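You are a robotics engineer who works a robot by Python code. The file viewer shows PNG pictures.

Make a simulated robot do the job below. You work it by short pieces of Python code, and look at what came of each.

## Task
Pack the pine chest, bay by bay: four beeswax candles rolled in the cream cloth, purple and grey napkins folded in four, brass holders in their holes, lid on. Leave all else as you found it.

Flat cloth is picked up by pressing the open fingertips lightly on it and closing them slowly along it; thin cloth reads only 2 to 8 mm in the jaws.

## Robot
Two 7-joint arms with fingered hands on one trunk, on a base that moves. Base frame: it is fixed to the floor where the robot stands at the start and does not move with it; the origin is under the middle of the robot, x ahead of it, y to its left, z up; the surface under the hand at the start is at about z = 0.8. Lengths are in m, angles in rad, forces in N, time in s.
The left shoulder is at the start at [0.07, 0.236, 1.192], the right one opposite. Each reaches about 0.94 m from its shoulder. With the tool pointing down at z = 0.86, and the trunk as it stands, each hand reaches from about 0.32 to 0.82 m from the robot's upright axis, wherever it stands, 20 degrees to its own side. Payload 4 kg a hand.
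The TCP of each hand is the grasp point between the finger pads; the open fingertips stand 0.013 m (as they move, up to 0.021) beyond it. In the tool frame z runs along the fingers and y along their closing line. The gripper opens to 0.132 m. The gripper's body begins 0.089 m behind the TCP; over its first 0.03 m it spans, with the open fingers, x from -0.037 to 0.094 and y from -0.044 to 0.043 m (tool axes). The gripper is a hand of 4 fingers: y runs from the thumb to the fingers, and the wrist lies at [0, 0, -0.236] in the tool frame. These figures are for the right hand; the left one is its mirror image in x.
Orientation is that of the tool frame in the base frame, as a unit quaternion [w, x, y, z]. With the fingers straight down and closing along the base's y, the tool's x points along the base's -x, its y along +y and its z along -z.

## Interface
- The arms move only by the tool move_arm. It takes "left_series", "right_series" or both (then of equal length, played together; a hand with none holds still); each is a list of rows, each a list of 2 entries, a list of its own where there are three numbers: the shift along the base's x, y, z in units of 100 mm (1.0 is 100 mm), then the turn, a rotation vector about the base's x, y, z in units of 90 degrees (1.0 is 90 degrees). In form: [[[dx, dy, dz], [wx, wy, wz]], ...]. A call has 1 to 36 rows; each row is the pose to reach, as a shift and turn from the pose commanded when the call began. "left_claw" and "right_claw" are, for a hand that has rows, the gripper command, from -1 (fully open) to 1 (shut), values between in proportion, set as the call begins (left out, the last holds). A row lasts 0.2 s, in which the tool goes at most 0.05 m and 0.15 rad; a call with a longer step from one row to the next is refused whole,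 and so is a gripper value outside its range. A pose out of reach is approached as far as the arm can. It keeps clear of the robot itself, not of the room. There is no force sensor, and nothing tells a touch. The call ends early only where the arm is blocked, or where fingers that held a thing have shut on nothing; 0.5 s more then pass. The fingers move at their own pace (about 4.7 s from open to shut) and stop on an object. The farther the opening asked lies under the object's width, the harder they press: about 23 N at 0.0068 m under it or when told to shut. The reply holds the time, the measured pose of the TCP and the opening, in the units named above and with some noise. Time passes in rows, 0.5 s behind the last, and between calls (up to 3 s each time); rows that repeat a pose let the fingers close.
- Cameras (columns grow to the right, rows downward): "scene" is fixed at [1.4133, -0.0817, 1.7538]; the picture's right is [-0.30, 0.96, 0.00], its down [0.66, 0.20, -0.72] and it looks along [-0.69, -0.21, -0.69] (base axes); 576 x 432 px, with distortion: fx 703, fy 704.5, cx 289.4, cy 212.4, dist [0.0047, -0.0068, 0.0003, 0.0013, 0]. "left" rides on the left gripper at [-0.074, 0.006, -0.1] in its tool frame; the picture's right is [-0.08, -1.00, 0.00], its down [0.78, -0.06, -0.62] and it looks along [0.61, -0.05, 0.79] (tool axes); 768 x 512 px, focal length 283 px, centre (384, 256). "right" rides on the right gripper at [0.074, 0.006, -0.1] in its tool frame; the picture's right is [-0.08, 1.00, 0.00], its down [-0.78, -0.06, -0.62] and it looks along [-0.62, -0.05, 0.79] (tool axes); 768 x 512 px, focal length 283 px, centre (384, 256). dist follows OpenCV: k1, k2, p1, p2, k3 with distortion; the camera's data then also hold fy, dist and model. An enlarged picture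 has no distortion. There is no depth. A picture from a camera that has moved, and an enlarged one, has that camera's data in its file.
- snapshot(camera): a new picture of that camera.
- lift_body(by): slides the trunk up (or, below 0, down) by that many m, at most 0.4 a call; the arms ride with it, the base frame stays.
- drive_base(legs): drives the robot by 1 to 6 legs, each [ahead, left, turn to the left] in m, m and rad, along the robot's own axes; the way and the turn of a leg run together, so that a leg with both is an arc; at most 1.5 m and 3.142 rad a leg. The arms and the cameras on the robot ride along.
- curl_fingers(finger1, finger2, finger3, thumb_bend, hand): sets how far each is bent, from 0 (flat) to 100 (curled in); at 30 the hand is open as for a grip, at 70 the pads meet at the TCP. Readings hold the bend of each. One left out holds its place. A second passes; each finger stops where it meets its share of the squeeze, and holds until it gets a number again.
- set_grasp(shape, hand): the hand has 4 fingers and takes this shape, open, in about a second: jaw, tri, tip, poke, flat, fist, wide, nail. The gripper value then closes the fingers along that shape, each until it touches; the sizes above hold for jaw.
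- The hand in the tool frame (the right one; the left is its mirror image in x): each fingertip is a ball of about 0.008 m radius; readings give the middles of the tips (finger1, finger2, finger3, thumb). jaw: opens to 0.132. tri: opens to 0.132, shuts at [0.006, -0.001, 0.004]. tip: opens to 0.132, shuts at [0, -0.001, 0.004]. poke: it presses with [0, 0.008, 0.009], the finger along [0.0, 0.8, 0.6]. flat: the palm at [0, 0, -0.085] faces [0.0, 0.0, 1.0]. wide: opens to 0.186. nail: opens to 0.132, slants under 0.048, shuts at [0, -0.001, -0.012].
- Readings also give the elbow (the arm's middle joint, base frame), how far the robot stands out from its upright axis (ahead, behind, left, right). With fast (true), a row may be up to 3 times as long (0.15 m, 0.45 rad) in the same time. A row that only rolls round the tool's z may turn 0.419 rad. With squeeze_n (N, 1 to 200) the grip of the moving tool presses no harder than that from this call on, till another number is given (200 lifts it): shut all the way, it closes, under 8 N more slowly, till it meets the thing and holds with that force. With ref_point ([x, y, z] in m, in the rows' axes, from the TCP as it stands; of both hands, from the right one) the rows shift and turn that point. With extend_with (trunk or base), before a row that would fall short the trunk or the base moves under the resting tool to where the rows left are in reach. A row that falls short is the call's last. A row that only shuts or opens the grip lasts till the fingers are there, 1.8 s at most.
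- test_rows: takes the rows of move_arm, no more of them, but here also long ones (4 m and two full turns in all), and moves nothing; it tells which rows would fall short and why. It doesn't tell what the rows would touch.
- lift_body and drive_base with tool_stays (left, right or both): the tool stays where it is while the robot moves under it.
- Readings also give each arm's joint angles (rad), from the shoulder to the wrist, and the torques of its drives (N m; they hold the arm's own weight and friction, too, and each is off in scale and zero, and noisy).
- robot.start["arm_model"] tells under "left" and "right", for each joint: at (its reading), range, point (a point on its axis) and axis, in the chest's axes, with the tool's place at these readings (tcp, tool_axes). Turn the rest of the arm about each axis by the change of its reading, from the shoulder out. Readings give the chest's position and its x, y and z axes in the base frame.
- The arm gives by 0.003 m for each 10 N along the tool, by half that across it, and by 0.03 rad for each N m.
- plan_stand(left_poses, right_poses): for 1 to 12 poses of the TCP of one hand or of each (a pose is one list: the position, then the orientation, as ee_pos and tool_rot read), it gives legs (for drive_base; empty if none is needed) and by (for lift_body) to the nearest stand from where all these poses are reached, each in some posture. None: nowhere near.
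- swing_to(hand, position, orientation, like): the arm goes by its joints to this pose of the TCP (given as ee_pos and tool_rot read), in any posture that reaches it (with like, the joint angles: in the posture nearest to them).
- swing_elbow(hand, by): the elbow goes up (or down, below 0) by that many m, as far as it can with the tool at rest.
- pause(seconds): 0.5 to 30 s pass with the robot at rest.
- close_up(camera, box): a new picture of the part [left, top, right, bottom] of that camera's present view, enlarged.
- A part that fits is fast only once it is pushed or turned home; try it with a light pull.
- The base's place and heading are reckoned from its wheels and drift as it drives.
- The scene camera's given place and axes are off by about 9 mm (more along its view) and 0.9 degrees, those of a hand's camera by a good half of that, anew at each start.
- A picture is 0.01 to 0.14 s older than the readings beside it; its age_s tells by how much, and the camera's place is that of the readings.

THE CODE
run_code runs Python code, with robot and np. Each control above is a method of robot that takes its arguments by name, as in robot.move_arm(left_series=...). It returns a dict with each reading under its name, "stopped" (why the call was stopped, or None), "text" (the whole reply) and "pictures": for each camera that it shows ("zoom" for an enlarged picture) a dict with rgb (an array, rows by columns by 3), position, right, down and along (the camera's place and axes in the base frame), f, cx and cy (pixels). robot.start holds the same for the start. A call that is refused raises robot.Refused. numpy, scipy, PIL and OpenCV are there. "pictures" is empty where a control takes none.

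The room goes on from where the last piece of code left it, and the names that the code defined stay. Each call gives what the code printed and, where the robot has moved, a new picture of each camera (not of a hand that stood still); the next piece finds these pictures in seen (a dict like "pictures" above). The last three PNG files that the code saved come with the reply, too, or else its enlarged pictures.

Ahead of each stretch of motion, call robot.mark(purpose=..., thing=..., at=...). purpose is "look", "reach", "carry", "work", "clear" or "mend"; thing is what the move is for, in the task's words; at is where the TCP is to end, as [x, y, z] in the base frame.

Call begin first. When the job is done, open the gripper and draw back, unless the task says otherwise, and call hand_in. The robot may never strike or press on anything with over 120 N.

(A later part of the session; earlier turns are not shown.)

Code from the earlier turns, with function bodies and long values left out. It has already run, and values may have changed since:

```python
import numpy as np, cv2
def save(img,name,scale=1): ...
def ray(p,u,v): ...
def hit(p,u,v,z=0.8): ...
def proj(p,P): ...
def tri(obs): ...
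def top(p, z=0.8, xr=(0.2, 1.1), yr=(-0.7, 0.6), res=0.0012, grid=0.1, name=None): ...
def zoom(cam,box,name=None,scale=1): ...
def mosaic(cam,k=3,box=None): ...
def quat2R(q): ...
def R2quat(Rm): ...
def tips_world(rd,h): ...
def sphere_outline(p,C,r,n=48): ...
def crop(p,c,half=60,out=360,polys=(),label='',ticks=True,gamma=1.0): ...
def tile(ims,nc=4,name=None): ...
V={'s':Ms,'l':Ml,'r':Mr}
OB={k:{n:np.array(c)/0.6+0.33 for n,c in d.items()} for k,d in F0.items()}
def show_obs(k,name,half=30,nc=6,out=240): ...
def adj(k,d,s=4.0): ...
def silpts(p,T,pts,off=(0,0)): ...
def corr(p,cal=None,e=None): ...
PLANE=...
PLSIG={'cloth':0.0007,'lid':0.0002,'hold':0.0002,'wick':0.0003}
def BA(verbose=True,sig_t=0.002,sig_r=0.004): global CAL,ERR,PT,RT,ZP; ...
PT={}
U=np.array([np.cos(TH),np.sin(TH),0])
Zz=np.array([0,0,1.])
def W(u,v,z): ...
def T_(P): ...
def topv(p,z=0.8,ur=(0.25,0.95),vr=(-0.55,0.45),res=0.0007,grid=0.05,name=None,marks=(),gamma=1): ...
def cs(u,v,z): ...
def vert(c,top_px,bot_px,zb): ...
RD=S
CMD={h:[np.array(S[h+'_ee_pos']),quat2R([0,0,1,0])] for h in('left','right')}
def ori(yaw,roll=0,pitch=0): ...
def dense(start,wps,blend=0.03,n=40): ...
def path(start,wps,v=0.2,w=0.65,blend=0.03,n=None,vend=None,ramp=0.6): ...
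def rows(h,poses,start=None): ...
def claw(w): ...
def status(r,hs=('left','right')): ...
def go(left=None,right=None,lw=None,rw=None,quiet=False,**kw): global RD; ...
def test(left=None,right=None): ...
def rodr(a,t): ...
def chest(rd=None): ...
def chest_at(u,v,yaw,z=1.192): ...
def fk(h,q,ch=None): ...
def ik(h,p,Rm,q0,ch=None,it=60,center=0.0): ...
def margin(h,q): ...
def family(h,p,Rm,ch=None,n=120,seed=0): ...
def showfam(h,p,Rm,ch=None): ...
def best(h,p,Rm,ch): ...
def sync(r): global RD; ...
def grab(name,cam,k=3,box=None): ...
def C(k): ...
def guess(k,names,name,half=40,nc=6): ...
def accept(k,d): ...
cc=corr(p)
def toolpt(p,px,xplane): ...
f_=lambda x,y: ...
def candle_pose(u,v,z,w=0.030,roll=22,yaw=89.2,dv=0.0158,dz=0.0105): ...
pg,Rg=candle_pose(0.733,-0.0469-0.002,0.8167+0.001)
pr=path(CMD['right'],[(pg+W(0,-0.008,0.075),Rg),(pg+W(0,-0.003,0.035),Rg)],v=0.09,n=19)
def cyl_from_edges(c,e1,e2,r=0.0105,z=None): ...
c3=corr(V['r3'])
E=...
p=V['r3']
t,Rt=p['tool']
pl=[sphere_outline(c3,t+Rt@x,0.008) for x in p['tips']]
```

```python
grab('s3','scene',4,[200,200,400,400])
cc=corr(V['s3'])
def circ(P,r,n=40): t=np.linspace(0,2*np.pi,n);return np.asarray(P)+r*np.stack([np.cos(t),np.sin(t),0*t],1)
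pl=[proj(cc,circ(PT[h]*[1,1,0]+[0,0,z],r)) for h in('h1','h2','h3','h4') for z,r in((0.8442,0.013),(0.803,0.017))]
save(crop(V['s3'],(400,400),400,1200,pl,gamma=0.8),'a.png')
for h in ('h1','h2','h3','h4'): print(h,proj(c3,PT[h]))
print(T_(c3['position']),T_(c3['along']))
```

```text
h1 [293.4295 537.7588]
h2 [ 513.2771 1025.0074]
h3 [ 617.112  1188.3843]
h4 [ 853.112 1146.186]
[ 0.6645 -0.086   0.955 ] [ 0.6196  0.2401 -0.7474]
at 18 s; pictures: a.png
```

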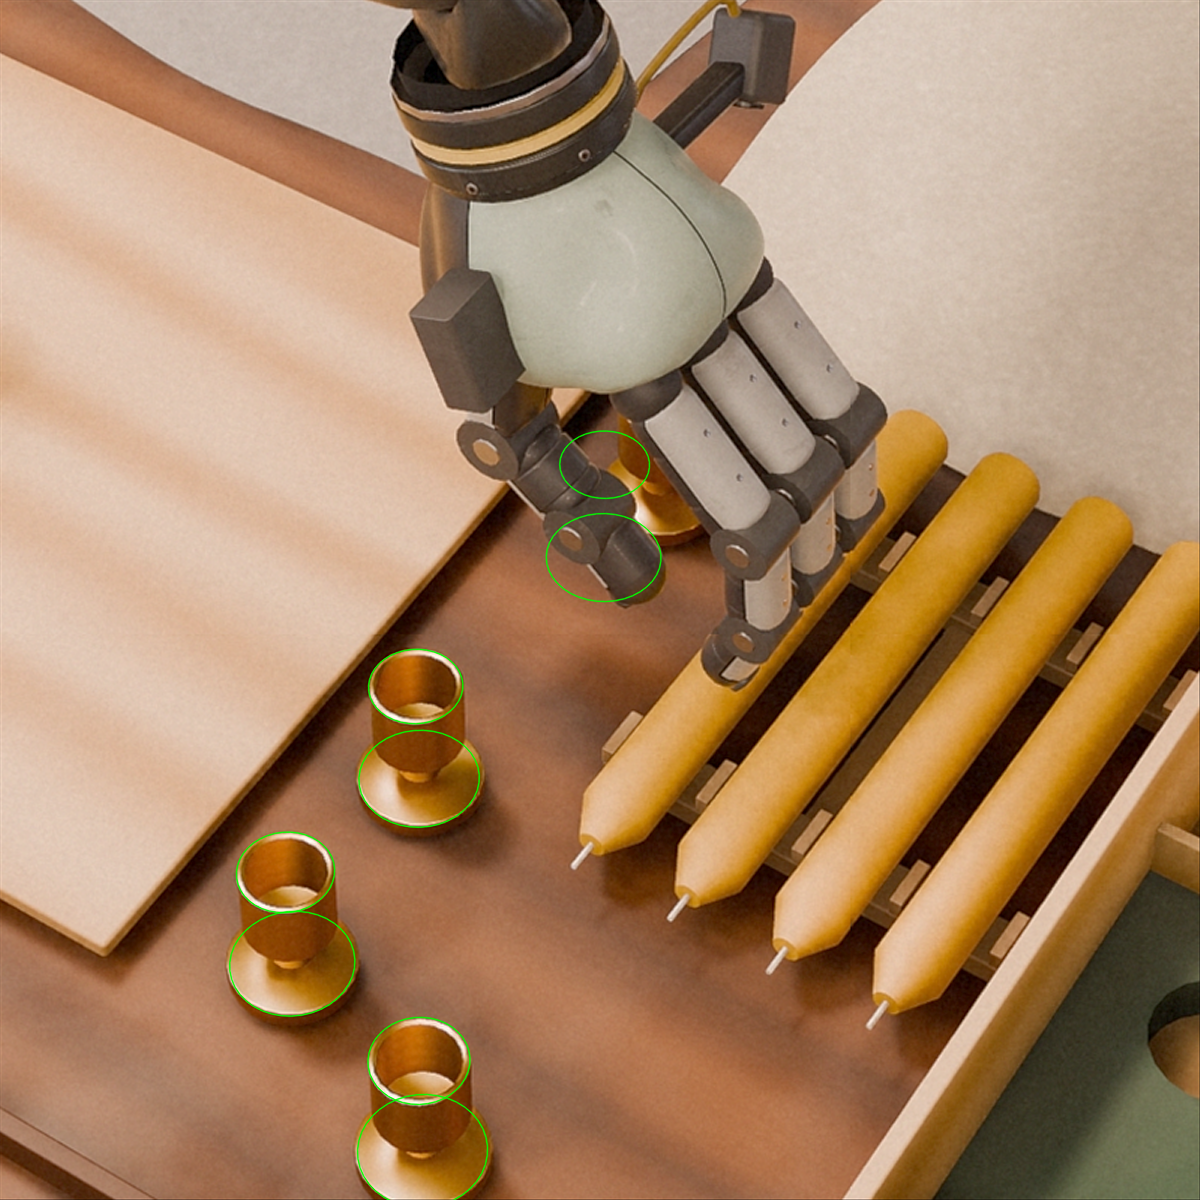

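```python
p0,R0=CMD['right']
pg=p0+W(-0.007,0.0007,-0.0364)
robot.mark(purpose='reach',thing='first beeswax candle',at=pg.tolist())
go(right=path(CMD['right'],[(pg,R0)],v=0.05))
print(T_(tips_world(RD,'right')),RD['right_joint torques'])
go(right=[(pg,R0)]*2,rw=0.0,squeeze_n=8)
print(T_(tips_world(RD,'right')),RD['right_fingertips'],RD['right_joint torques'])
z=zoom('right',[230,90,560,310],'a.png');z=zoom('scene',[260,240,400,370],'b.png',1.5)
```

```text
right uvz [ 0.7254 -0.0576  0.8241] err mm [-0.3 -0.2  0.3] deg [-0.2 -0.  -0.1] w 0.0312 bend [61.0, 61.0, 61.0, 60.0] q [ 1.62  0.17 -2.15  0.72 -0.87  0.72  0.88]
t 19.9 stopped None base [-0.0036, -0.0007, -0.226] chest z 1.1916
[[ 0.7031 -0.0341  0.8275]
 [ 0.7262 -0.0344  0.8277]
 [ 0.7485 -0.0353  0.8286]
 [ 0.7249 -0.0792  0.8128]] [24.82, 0.07, 5.0, -3.47, 0.47, 0.24, -0.05]
right uvz [ 0.7253 -0.0576  0.8237] err mm [-0.4 -0.2 -0.1] deg [-0.3  0.1 -0. ] w 0.0192 bend [62.0, 63.0, 63.0, 66.0] q [ 1.62  0.17 -2.15  0.72 -0.87  0.72  0.88]
t 21.7 stopped None base [-0.0036, -0.0008, -0.226] chest z 1.1915
[[ 0.7023 -0.036   0.8267]
 [ 0.7254 -0.0367  0.8269]
 [ 0.748  -0.0384  0.8262]
 [ 0.7251 -0.0699  0.815 ]] [[0.0233, 0.0209, 0.0051], [0.0002, 0.0206, 0.0047], [-0.0224, 0.0191, 0.0049], [0.0, -0.0146, 0.0036]] [25.53, 0.01, 5.27, -3.13, 0.52, 0.27, 0.0]
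at 22 s; pictures: scene, right, a.png, b.png
```

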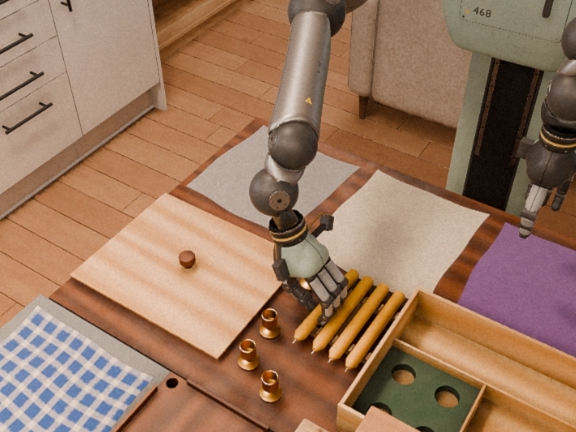

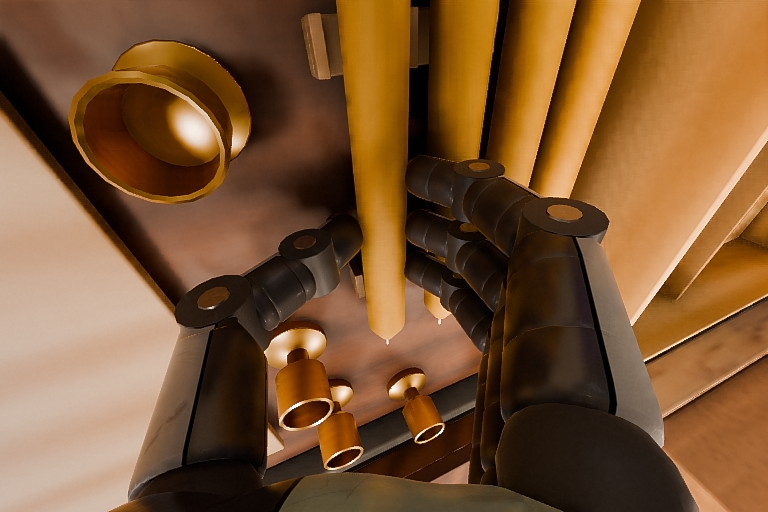

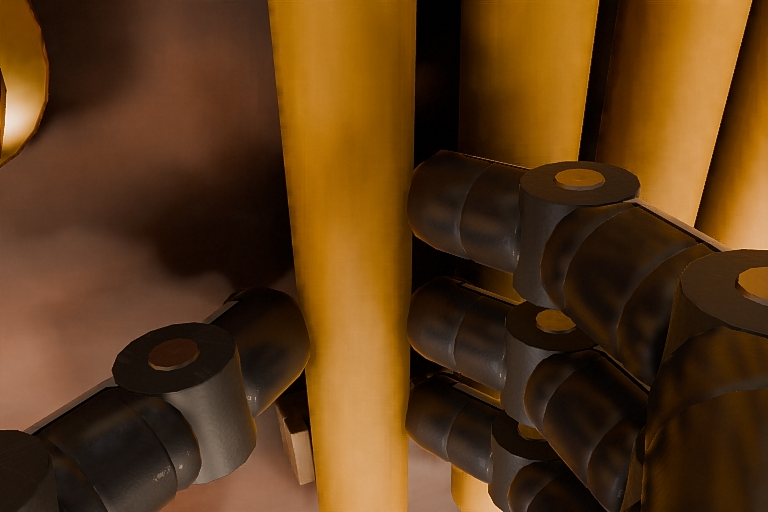

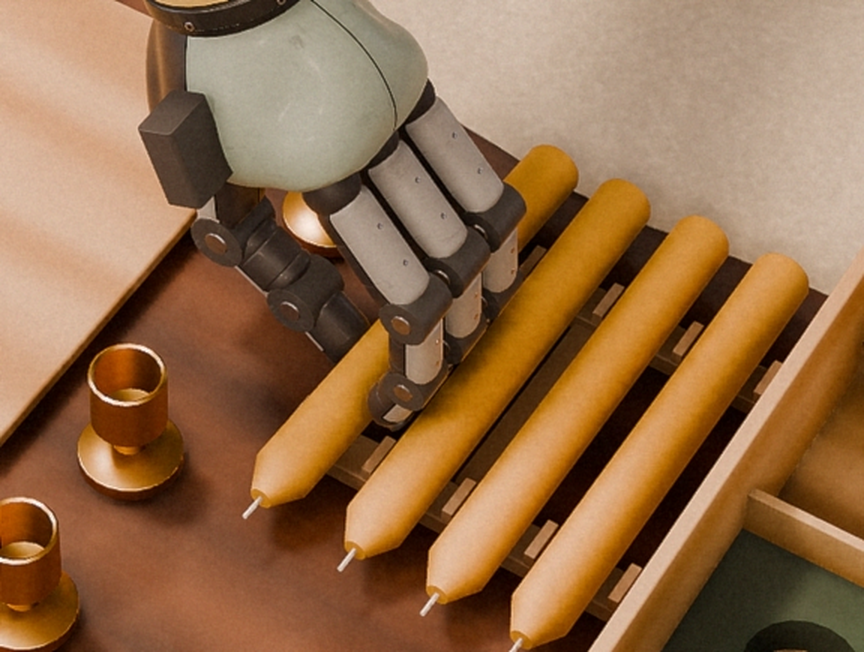

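```python
def pic(cam):
    p=dict(robot.snapshot(camera=cam)['pictures'][cam]);p['cam']=cam
    if cam!='scene': p['tool']=(np.array(RD[cam+'_ee_pos']),quat2R(RD[cam+'_tool_rot']))
    return p
p=dict(seen['right']);p['cam']='right';cc=corr(p)
X,ax=cyl_from_edges(cc,((337,0),(368,325)),((410,0),(405,325)))
t,Rt=np.array(RD['right_ee_pos']),quat2R(RD['right_tool_rot'])
Xt=Rt.T@(X-t);at=Rt.T@ax;Xt=Xt-at*Xt[0]/at[0];print('in tool',Xt,at/at[0],'world',T_(t+Rt@Xt),'h1',T_(hit(cc,150,137,0.845)))
Rp=ori(182,10)
cand=np.array([0,0.003,0.008])
pp=W(0.405,-0.022,0.8125)-Rp@cand
p0,R0=CMD['right']
pr=path(CMD['right'],[(p0+W(0,0.001,0.075),R0,0.04),(pp+W(0.03,0,0.085),Rp,0.05),(pp+W(0,0,0.012),Rp)],v=0.2,vend=(0.06,0.01))
print(len(pr));test(right=pr)
robot.mark(purpose='carry',thing='first beeswax candle',at=pp.tolist())
go(right=pr)
grab('r4','right',3,[128,0,640,342]);save(V['r4']['rgb'],'a.png',0.8)
print(RD['right_fingertips'])
```

```text
in tool [0.     0.0025 0.007 ] [1.     0.041  0.0535] world [ 0.7253 -0.0527  0.8182] h1 [ 0.6699 -0.1089  0.845 ]
22
every row is in reach
right fingertips at the last pose, as now bent (base frame): [[0.361, -0.151, 0.831], [0.368, -0.129, 0.83], [0.374, -0.107, 0.83], [0.4, -0.137, 0.826]]
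right uvz [ 0.4093 -0.0214  0.8315] err mm [-0.1  0.4 -0.4] deg [-0.3  0.3 -0.2] w 0.0188 bend [62.0, 63.0, 63.0, 66.0] q [ 1.97  0.18 -2.22  1.94 -0.89  0.35  0.14]
t 27.2 stopped None base [-0.0036, -0.0008, -0.226] chest z 1.1915
[[0.0233, 0.0209, 0.0051], [0.0002, 0.0206, 0.0047], [-0.0224, 0.0191, 0.0049], [0.0, -0.0146, 0.0036]]
at 27 s; pictures: scene, right, a.png
```

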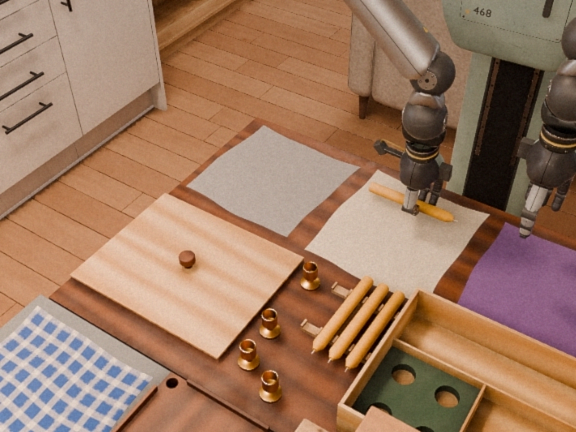

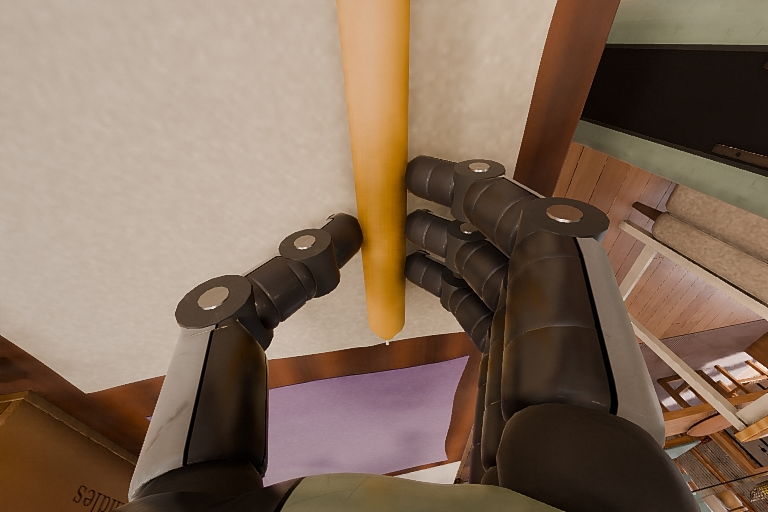

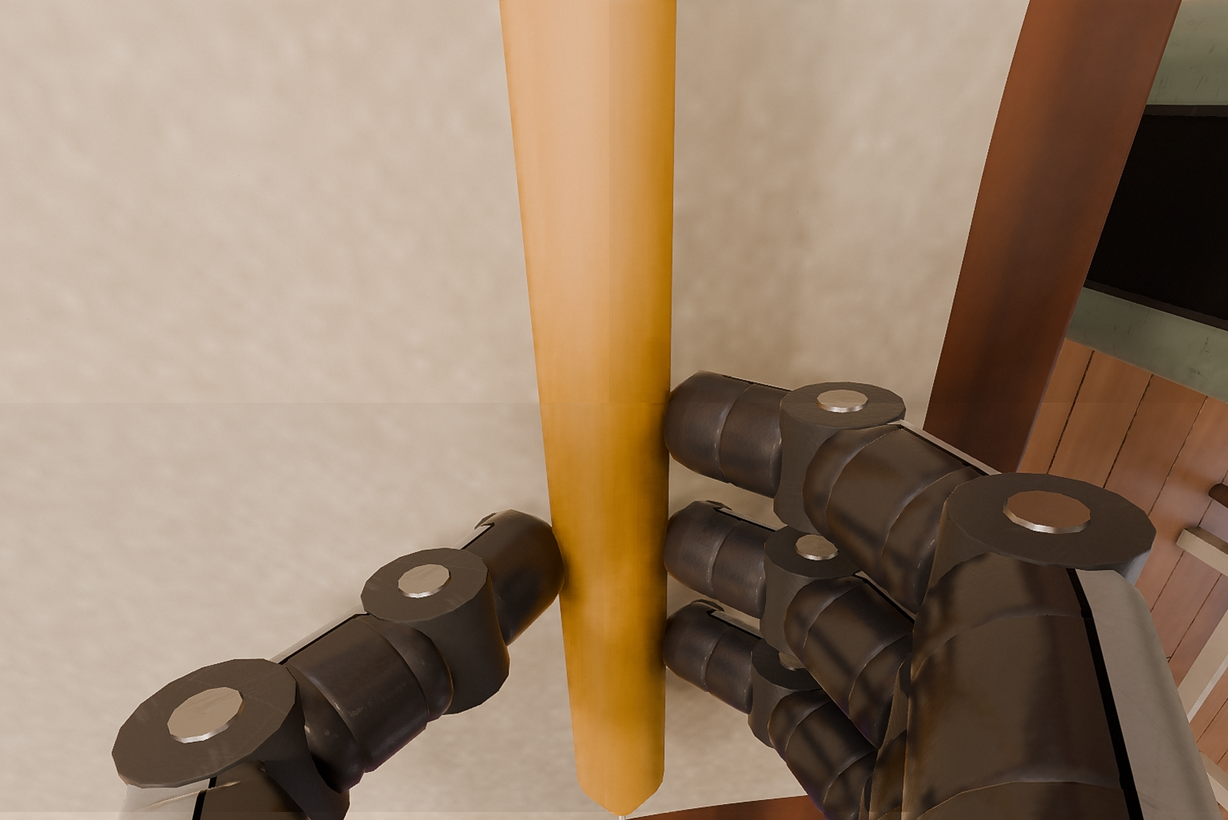

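```python
c4=corr(V['r4'])
X,ax=cyl_from_edges(c4,((499/.8,0),(577/.8,780/.8)),((676/.8,0),(664/.8,780/.8)))
X=T_(X);ax=T_(ax);print([X+ax*(v-X[1])/ax[1] for v in(-0.125,-0.022,0.055)])
grab('l3','left',3,[256,171,512,342+85]);save(V['l3']['rgb'],'a.png',1.5)
grab('s4','scene',4,[340,140,484,248]);save(V['s4']['rgb'],'b.png',2)
```

```text
[array([ 0.4037, -0.125 ,  0.8227]), array([ 0.4049, -0.022 ,  0.8244]), array([0.4059, 0.055 , 0.8257])]
at 27 s; pictures: a.png, b.png
```

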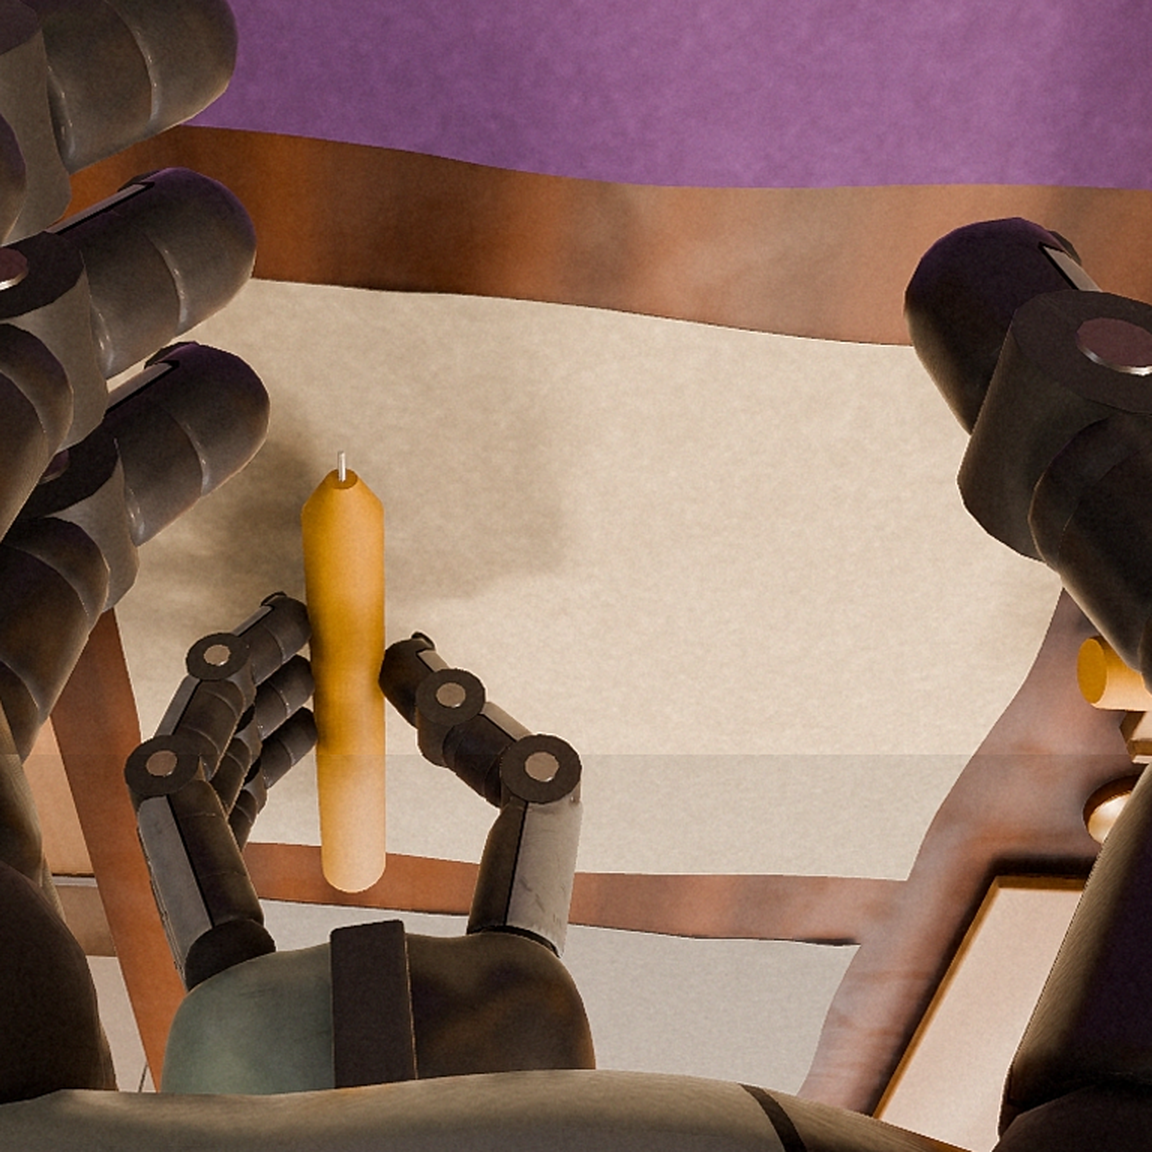

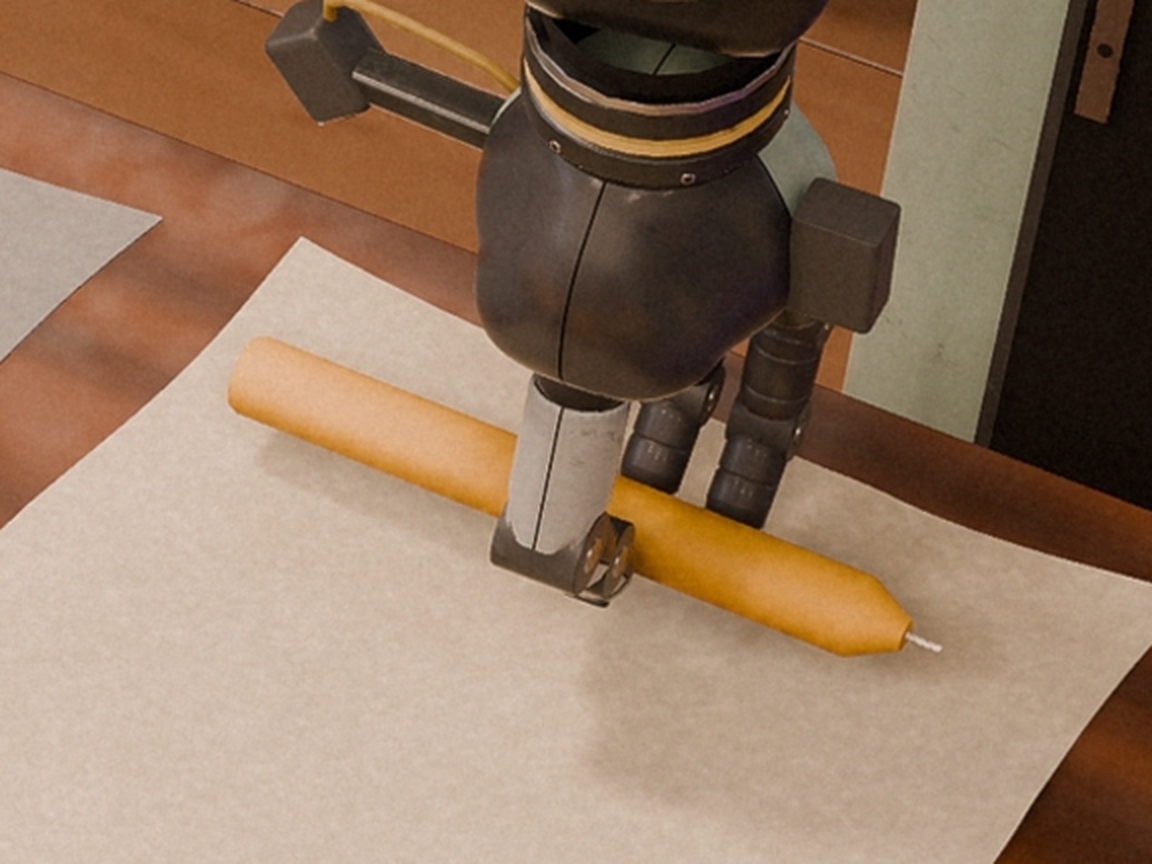

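```python
p=dict(seen['right']) if 'right' in seen else None
cl=corr(V['l3'],e=ERR['l2']);cs4=corr(V['s4'])
Xw,e=tri([(cl,341/1.5,453/1.5),(cs4,941/2,648/2)]);print(T_(Xw),e, 'table',ZP['table'],ZP['cloth'])
print('butt',T_(hit(cs4,245/2,375/2,Xw[2]-0.003)))
print('cloth corner by scene',T_(hit(cs4,301/2,237/2,ZP['cloth'])))
```

```text
[0.4026 0.0628 0.8257] [0.0004349335906245516, 0.0004349335906244652] table 0.7982048007855999 0.7996617890973463
butt [ 0.4008 -0.1267  0.8227]
cloth corner by scene [ 0.3188 -0.1516  0.7997]
at 27 s; pictures: none, as the robot has not moved
```

```python
p0,R0=CMD['right']
R1=rodr(U,np.radians(-0.9))@rodr(Zz,np.radians(0.6))@R0
pp=p0+W(0,0,-0.013)
go(right=path(CMD['right'],[(pp,R1)],v=0.04))
robot.mark(purpose='clear',thing='first beeswax candle',at=(pp+[0,0,0.06]).tolist())
go(right=[(pp,R1)],rw=0.030)
print(RD['right_fingertips'])
pg,Rg=candle_pose(0.712,-0.0182,0.8168,yaw=88.9,dv=0.0154,dz=0.0103)
pr=path(CMD['right'],[(pp+W(0.005,0,0.07),R1,0.04),(pg+W(-0.02,0,0.075),Rg,0.04),(pg+W(0,0,0.025),Rg)],v=0.2,vend=(0.07,0.01))
robot.mark(purpose='reach',thing='second beeswax candle',at=pg.tolist())
go(right=pr)
grab('r5','right',3,[128,0,640,342]);save(V['r5']['rgb'],'a.png')
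print(T_(tips_world(RD,'right')))
```

```text
right uvz [ 0.4097 -0.0214  0.8193] err mm [0.3 0.4 0.4] deg [ 0.1 -0.1 -0.1] w 0.0188 bend [62.0, 63.0, 63.0, 66.0] q [ 1.94  0.16 -2.24  1.92 -0.88  0.33  0.13]
t 28.3 stopped None base [-0.0036, -0.0008, -0.226] chest z 1.1915
right uvz [ 0.4095 -0.0212  0.8196] err mm [0.2 0.6 0.7] deg [ 0.1 -0.2 -0.1] w 0.032 bend [61.0, 61.0, 61.0, 60.0] q [ 1.94  0.16 -2.24  1.92 -0.88  0.33  0.13]
t 30.0 stopped None base [-0.0036, -0.0007, -0.226] chest z 1.1915
[[0.0231, 0.0227, 0.0048], [0.0001, 0.0227, 0.005], [-0.0228, 0.0235, 0.0045], [0.0006, -0.0251, 0.0032]]
right uvz [ 0.7116 -0.0255  0.8495] err mm [ 0.  -0.8  0.4] deg [0.1 0.  0.1] w 0.03 bend [61.0, 61.0, 61.0, 61.0] q [ 1.66  0.18 -2.07  0.83 -0.93  0.64  0.92]
t 35.4 stopped None base [-0.0036, -0.0008, -0.226] chest z 1.1926
[[ 0.6889 -0.0023  0.8536]
 [ 0.7119 -0.0026  0.8534]
 [ 0.7348 -0.0025  0.8542]
 [ 0.7103 -0.047   0.8365]]
at 35 s; pictures: scene, right, a.png
```

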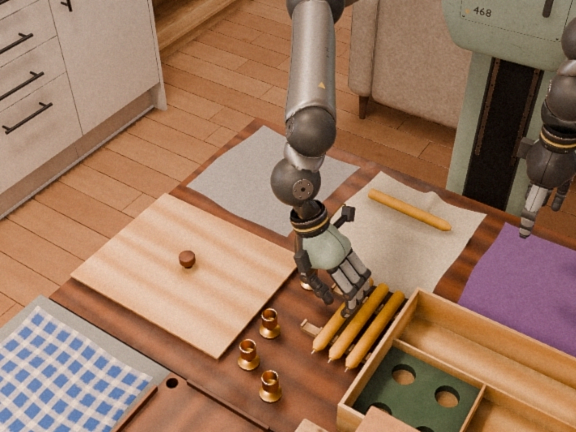

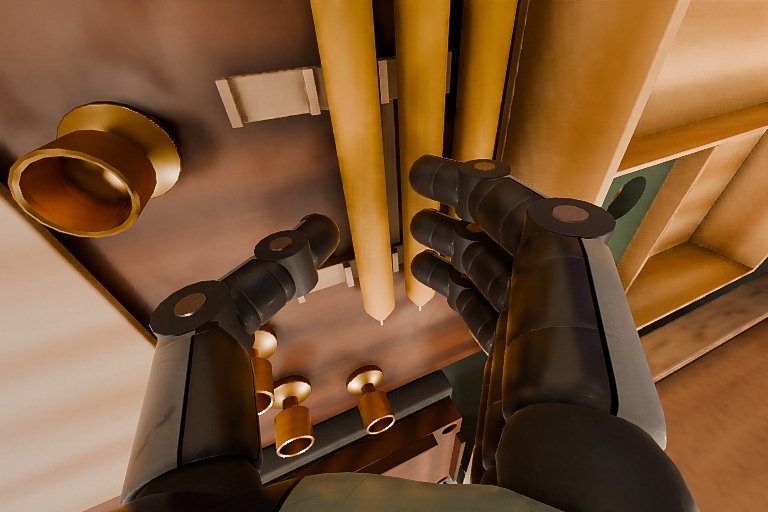

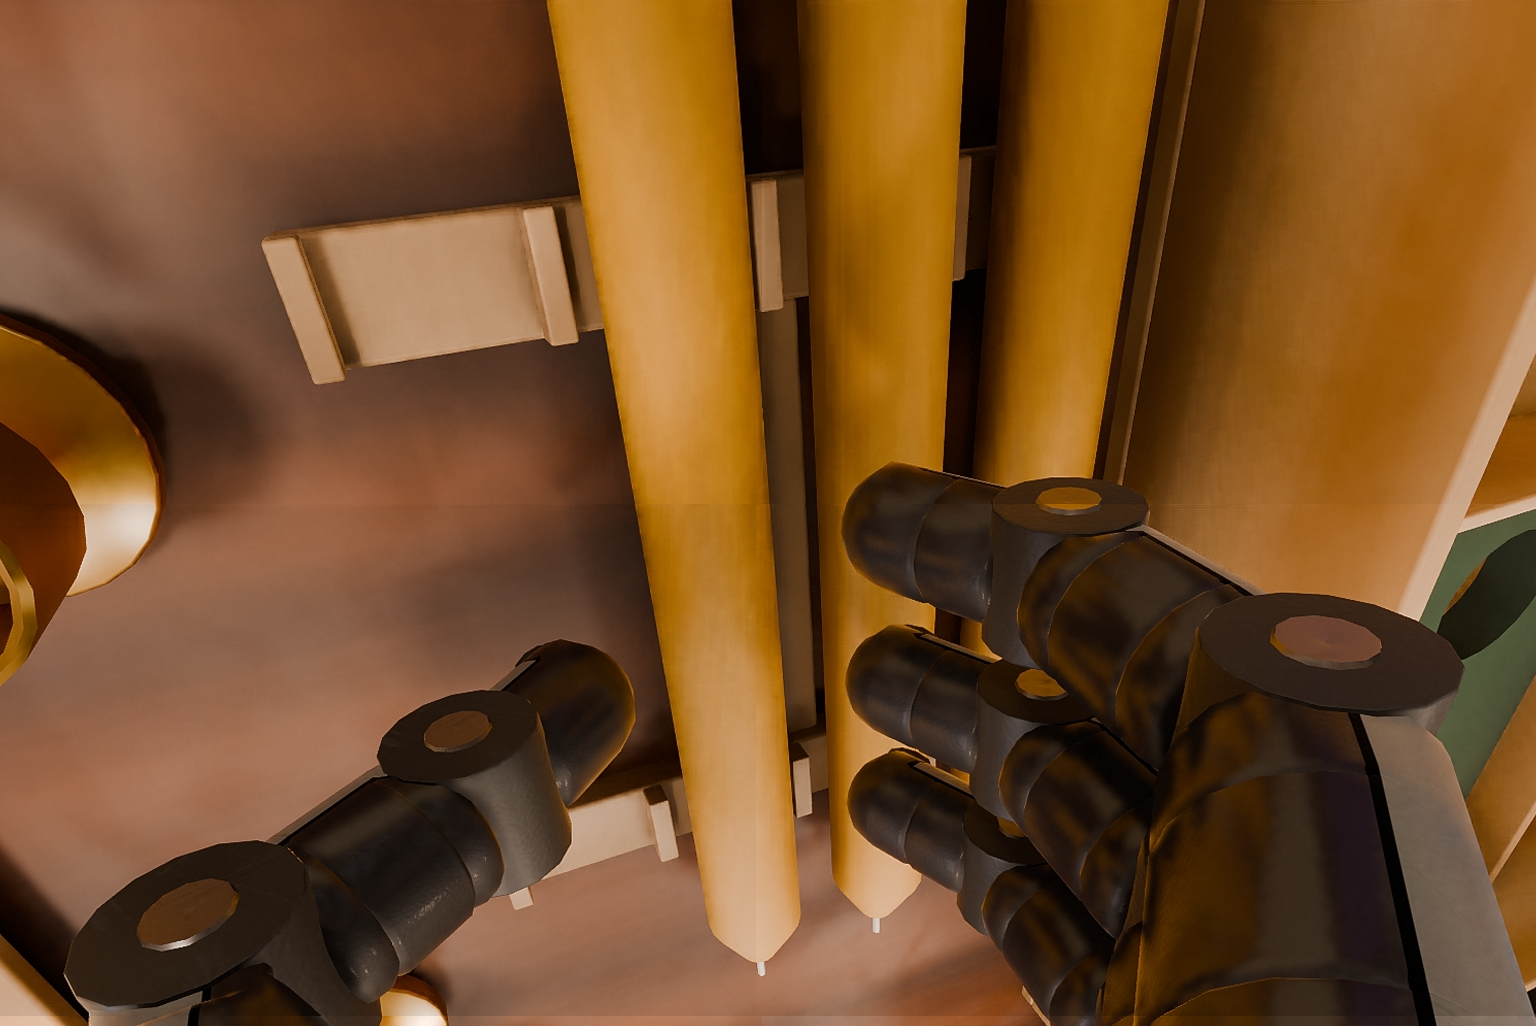

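```python
grab('s5','scene',4,[340,140,500,260]);save(V['s5']['rgb'],'b.png',2)
grab('l4','left',3,[200,171,512,342+85]);save(V['l4']['rgb'],'a.png',1.3)
topv(corr(V['s5']),0.7997,(0.28,0.55),(-0.2,0.15),0.0004,0.02,name='c.png')
```

```text
at 35 s; pictures: b.png, a.png, c.png
```

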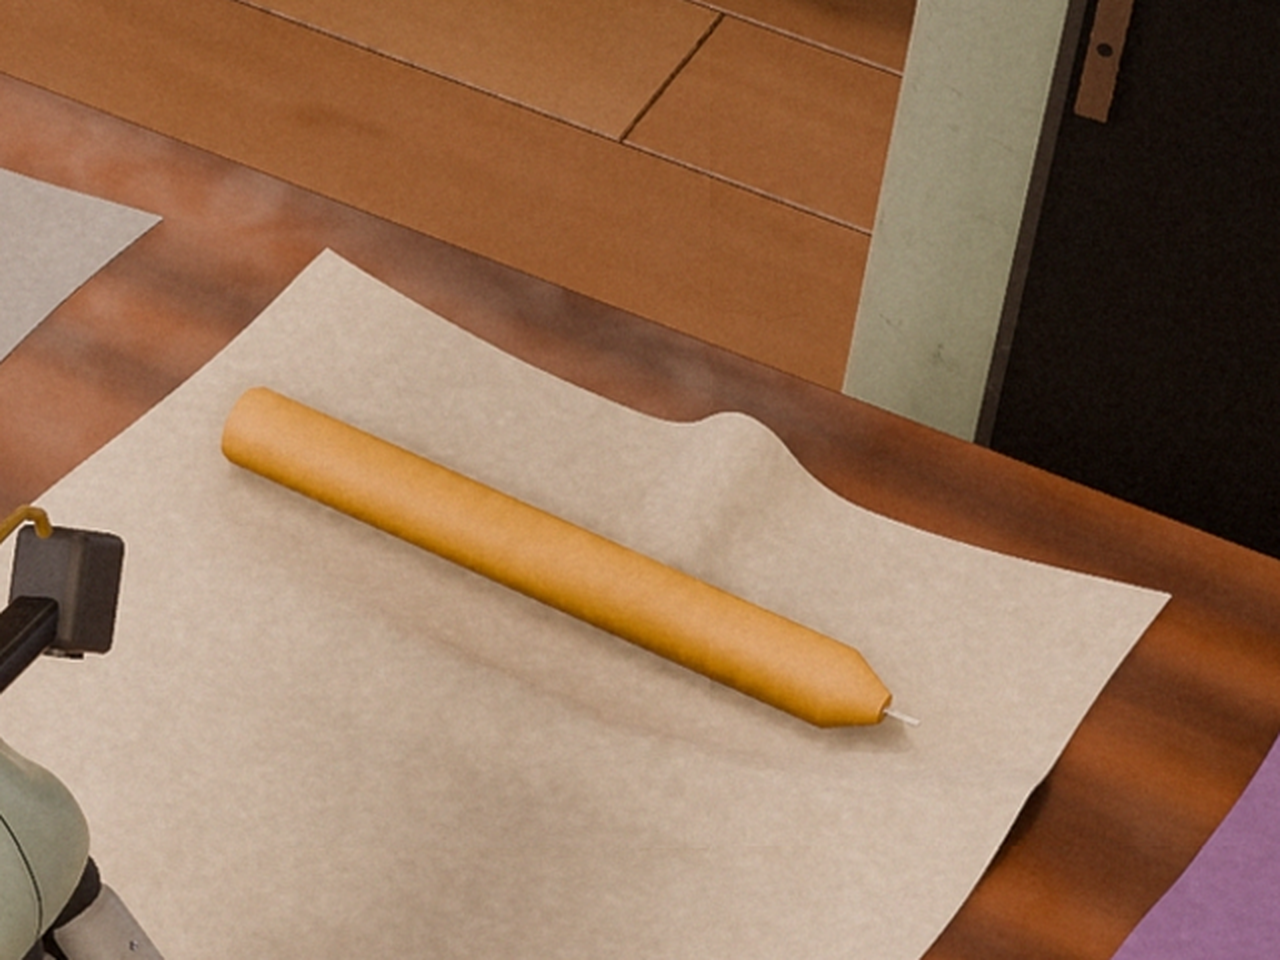

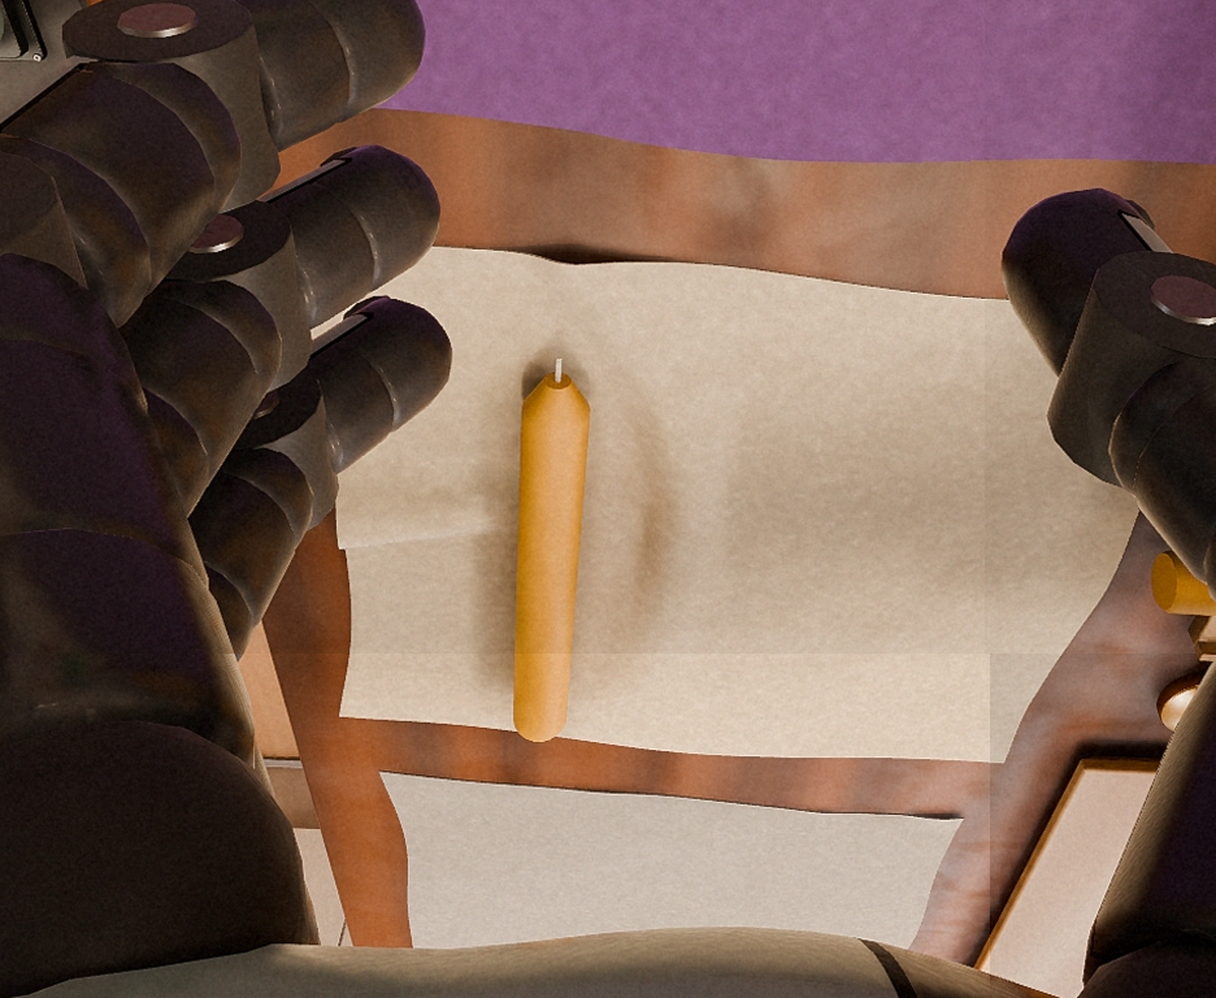

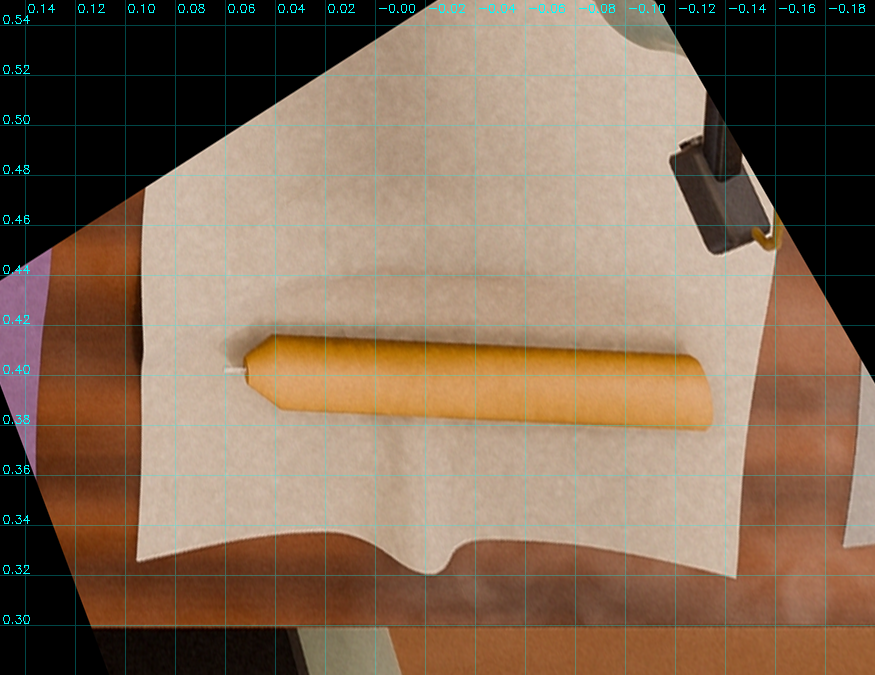

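```python
cl=corr(V['l4'],e=ERR['l2']);cs5=corr(V['s5'])
Xw,e=tri([(cl,559/1.3,360/1.3),(cs5,918/2,722/2)]);print(T_(Xw),e)
c5=corr(V['r5'])
E=[(((547,0),(707,920)),((732,0),(801,915))),(((797,0),(832,870)),((966,0),(944,460))),(((1006,0),(974,470)),((1168,0),(1093,470)))]
for e in E:
    X,ax=cyl_from_edges(c5,*e);X=T_(X);ax=T_(ax);print(X+ax*(0.68-X[0])/ax[0],X+ax*(0.712-X[0])/ax[0],ax/ax[0])
p=V['r5'];t,Rt=p['tool']
pl=[sphere_outline(c5,t+Rt@x,0.008) for x in p['tips']]
p4=V['l3'];cl3=corr(p4,e=ERR['l2']);t4,R4=V['r4']['tool']
pl3=[sphere_outline(cl3,t4+R4@x,0.008) for x in V['r4']['tips']]
save(crop(p4,(240,450),130,1000,pl3,gamma=0.6),'a.png')
print(T_(t4+V['r4']['tips']@R4.T))
```

```text
[0.414  0.064  0.8113] [1.790899439885052e-05, 1.7908994398821595e-05]
[ 0.68   -0.0186  0.8184] [ 0.712  -0.0192  0.8188] [ 1.     -0.0206  0.0108]
[0.68   0.0125 0.8185] [0.712  0.0116 0.8193] [ 1.     -0.0283  0.0265]
[0.68   0.0451 0.8165] [0.712  0.0454 0.8155] [ 1.      0.0107 -0.03  ]
[[ 0.3885 -0.0454  0.8303]
 [ 0.3882 -0.0223  0.8305]
 [ 0.3889  0.0003  0.83  ]
 [ 0.423  -0.021   0.8254]]
at 35 s; pictures: a.png
```

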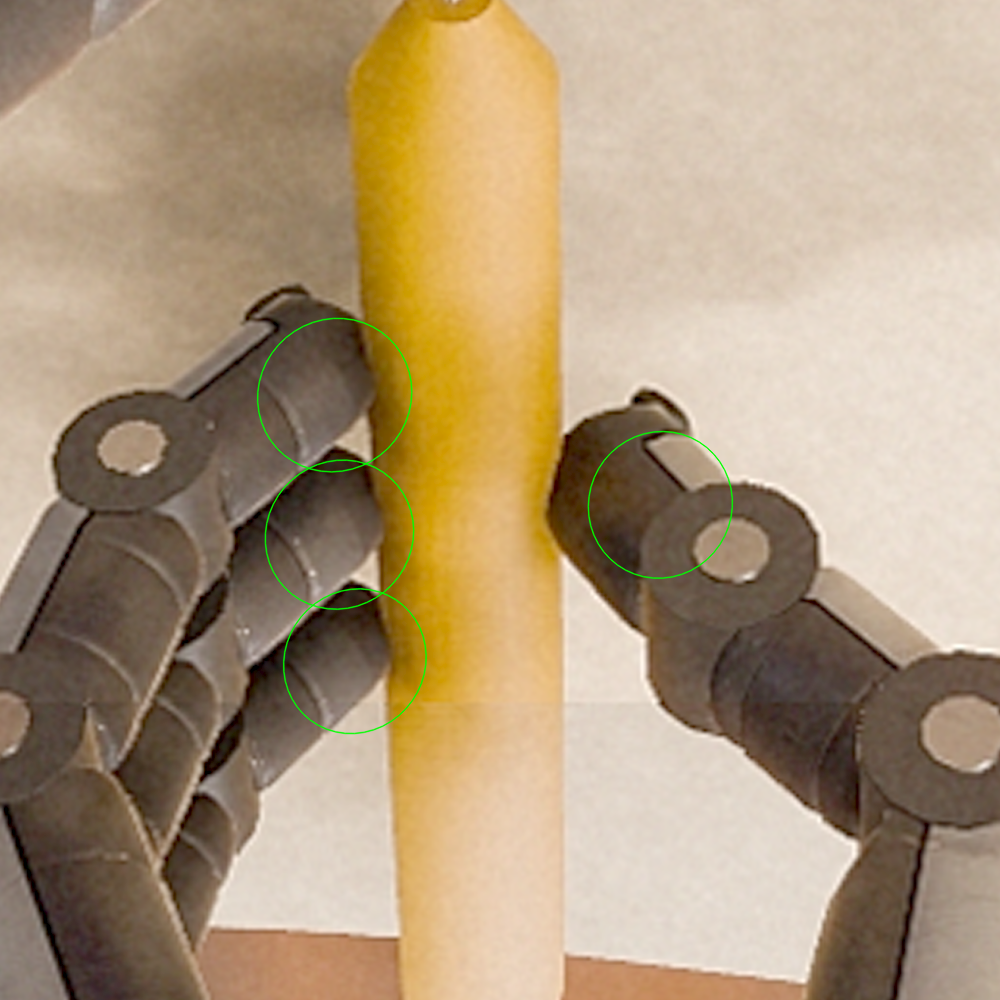

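```python
def pose_tip(P,Rm,tip): return np.asarray(P)-Rm@np.asarray(tip),Rm
FT=np.array([0,0.0227,0.005])
pg,Rg=pose_tip(W(0.711,-0.0034,0.8275),ori(88.7,18),FT)
go(right=path(CMD['right'],[(pg,Rg)],v=0.05))
print(T_(tips_world(RD,'right')))
go(right=[(pg,Rg)]*2,rw=0.0,squeeze_n=8)
print(T_(tips_world(RD,'right')),RD['right_fingertips'])
```

```text
right uvz [ 0.7108 -0.0268  0.8259] err mm [ 0.4 -0.3  0.7] deg [ 0.2 -0.1 -0.1] w 0.03 bend [61.0, 61.0, 61.0, 61.0] q [ 1.63  0.13 -2.11  0.78 -0.94  0.62  0.93]
t 36.6 stopped None base [-0.0036, -0.0007, -0.226] chest z 1.1926
[[ 0.6883 -0.0032  0.8284]
 [ 0.7113 -0.0037  0.8282]
 [ 0.7342 -0.0036  0.829 ]
 [ 0.7094 -0.0491  0.8145]]
right uvz [ 0.7108 -0.0267  0.8257] err mm [ 0.3 -0.2  0.5] deg [ 0.3 -0.1 -0.1] w 0.0168 bend [63.0, 63.0, 63.0, 67.0] q [ 1.63  0.13 -2.11  0.78 -0.94  0.62  0.93]
t 38.2 stopped None base [-0.0036, -0.0008, -0.226] chest z 1.1926
[[ 0.6888 -0.006   0.8273]
 [ 0.7112 -0.0067  0.8267]
 [ 0.7344 -0.0072  0.8274]
 [ 0.7105 -0.0391  0.8181]] [[0.0225, 0.0197, 0.0048], [0.0001, 0.0193, 0.0053], [-0.0231, 0.0196, 0.0047], [0.0, -0.0141, 0.0033]]
at 38 s; pictures: scene, right
```

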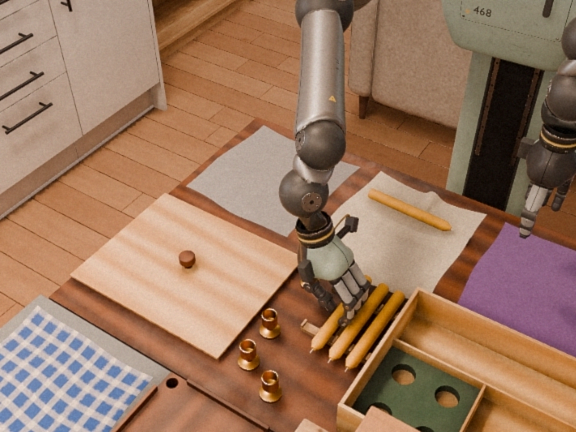

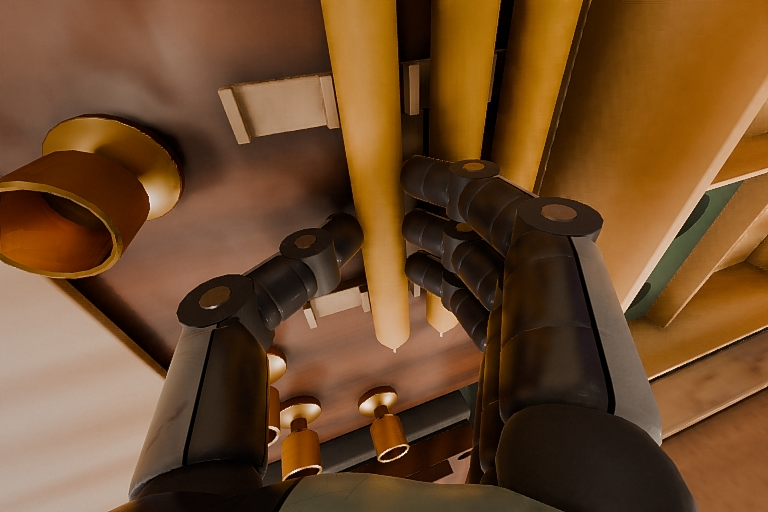

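```python
def edges(p,rws,c0):
    "left/right edge of the yellow candle around column c0 on given rows"
    im=p['rgb'].astype(float);out=[[],[]]
    for r in rws:
        row=im[r-1:r+2].mean(0);y=(row[:,0]-row[:,2])/(row[:,0]+row[:,2]+1)
        g=np.linalg.norm(np.diff(cv2.GaussianBlur(row[None],(3,1),0)[0],axis=0),axis=1)
        out[0].append((int(np.argmax(g[c0[0]:c0[1]]))+c0[0]+0.5,r));out[1].append((int(np.argmax(g[c0[2]:c0[3]]))+c0[2]+0.5,r))
    return out
Rp=ori(181,10);cand=np.array([0,0.003,0.010])
pp=W(0.450,-0.034,0.8145)-Rp@cand
p0,R0=CMD['right']
pr=path(CMD['right'],[(p0+W(0,0.001,0.075),R0,0.04),(pp+W(0.02,0,0.08),Rp,0.05),(pp+W(0,0,0.012),Rp)],v=0.2,vend=(0.06,0.01))
robot.mark(purpose='carry',thing='second beeswax candle',at=pp.tolist())
go(right=pr)
grab('r6','right',3,[128,0,640,380]);save(V['r6']['rgb'],'a.png')
grab('l5','left',3,[256,171,512,342+85]);save(V['l5']['rgb'],'b.png',1.5)
grab('s6','scene',4,[340,160,484,268]);save(V['s6']['rgb'],'c.png',2)
print(RD['right_fingertips'])
```

```text
right uvz [ 0.4544 -0.0343  0.836 ] err mm [-0.3 -0.4  0.2] deg [-0.1  0.1  0.1] w 0.0168 bend [63.0, 64.0, 63.0, 67.0] q [ 1.96  0.2  -2.24  1.82 -0.92  0.41  0.02]
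t 43.3 stopped None base [-0.0036, -0.0008, -0.226] chest z 1.192
[[0.0235, 0.0187, 0.0054], [-0.0003, 0.0182, 0.0046], [-0.0228, 0.0191, 0.0049], [0.0, -0.0141, 0.0033]]
at 43 s; pictures: scene, right, a.png, b.png, c.png
```

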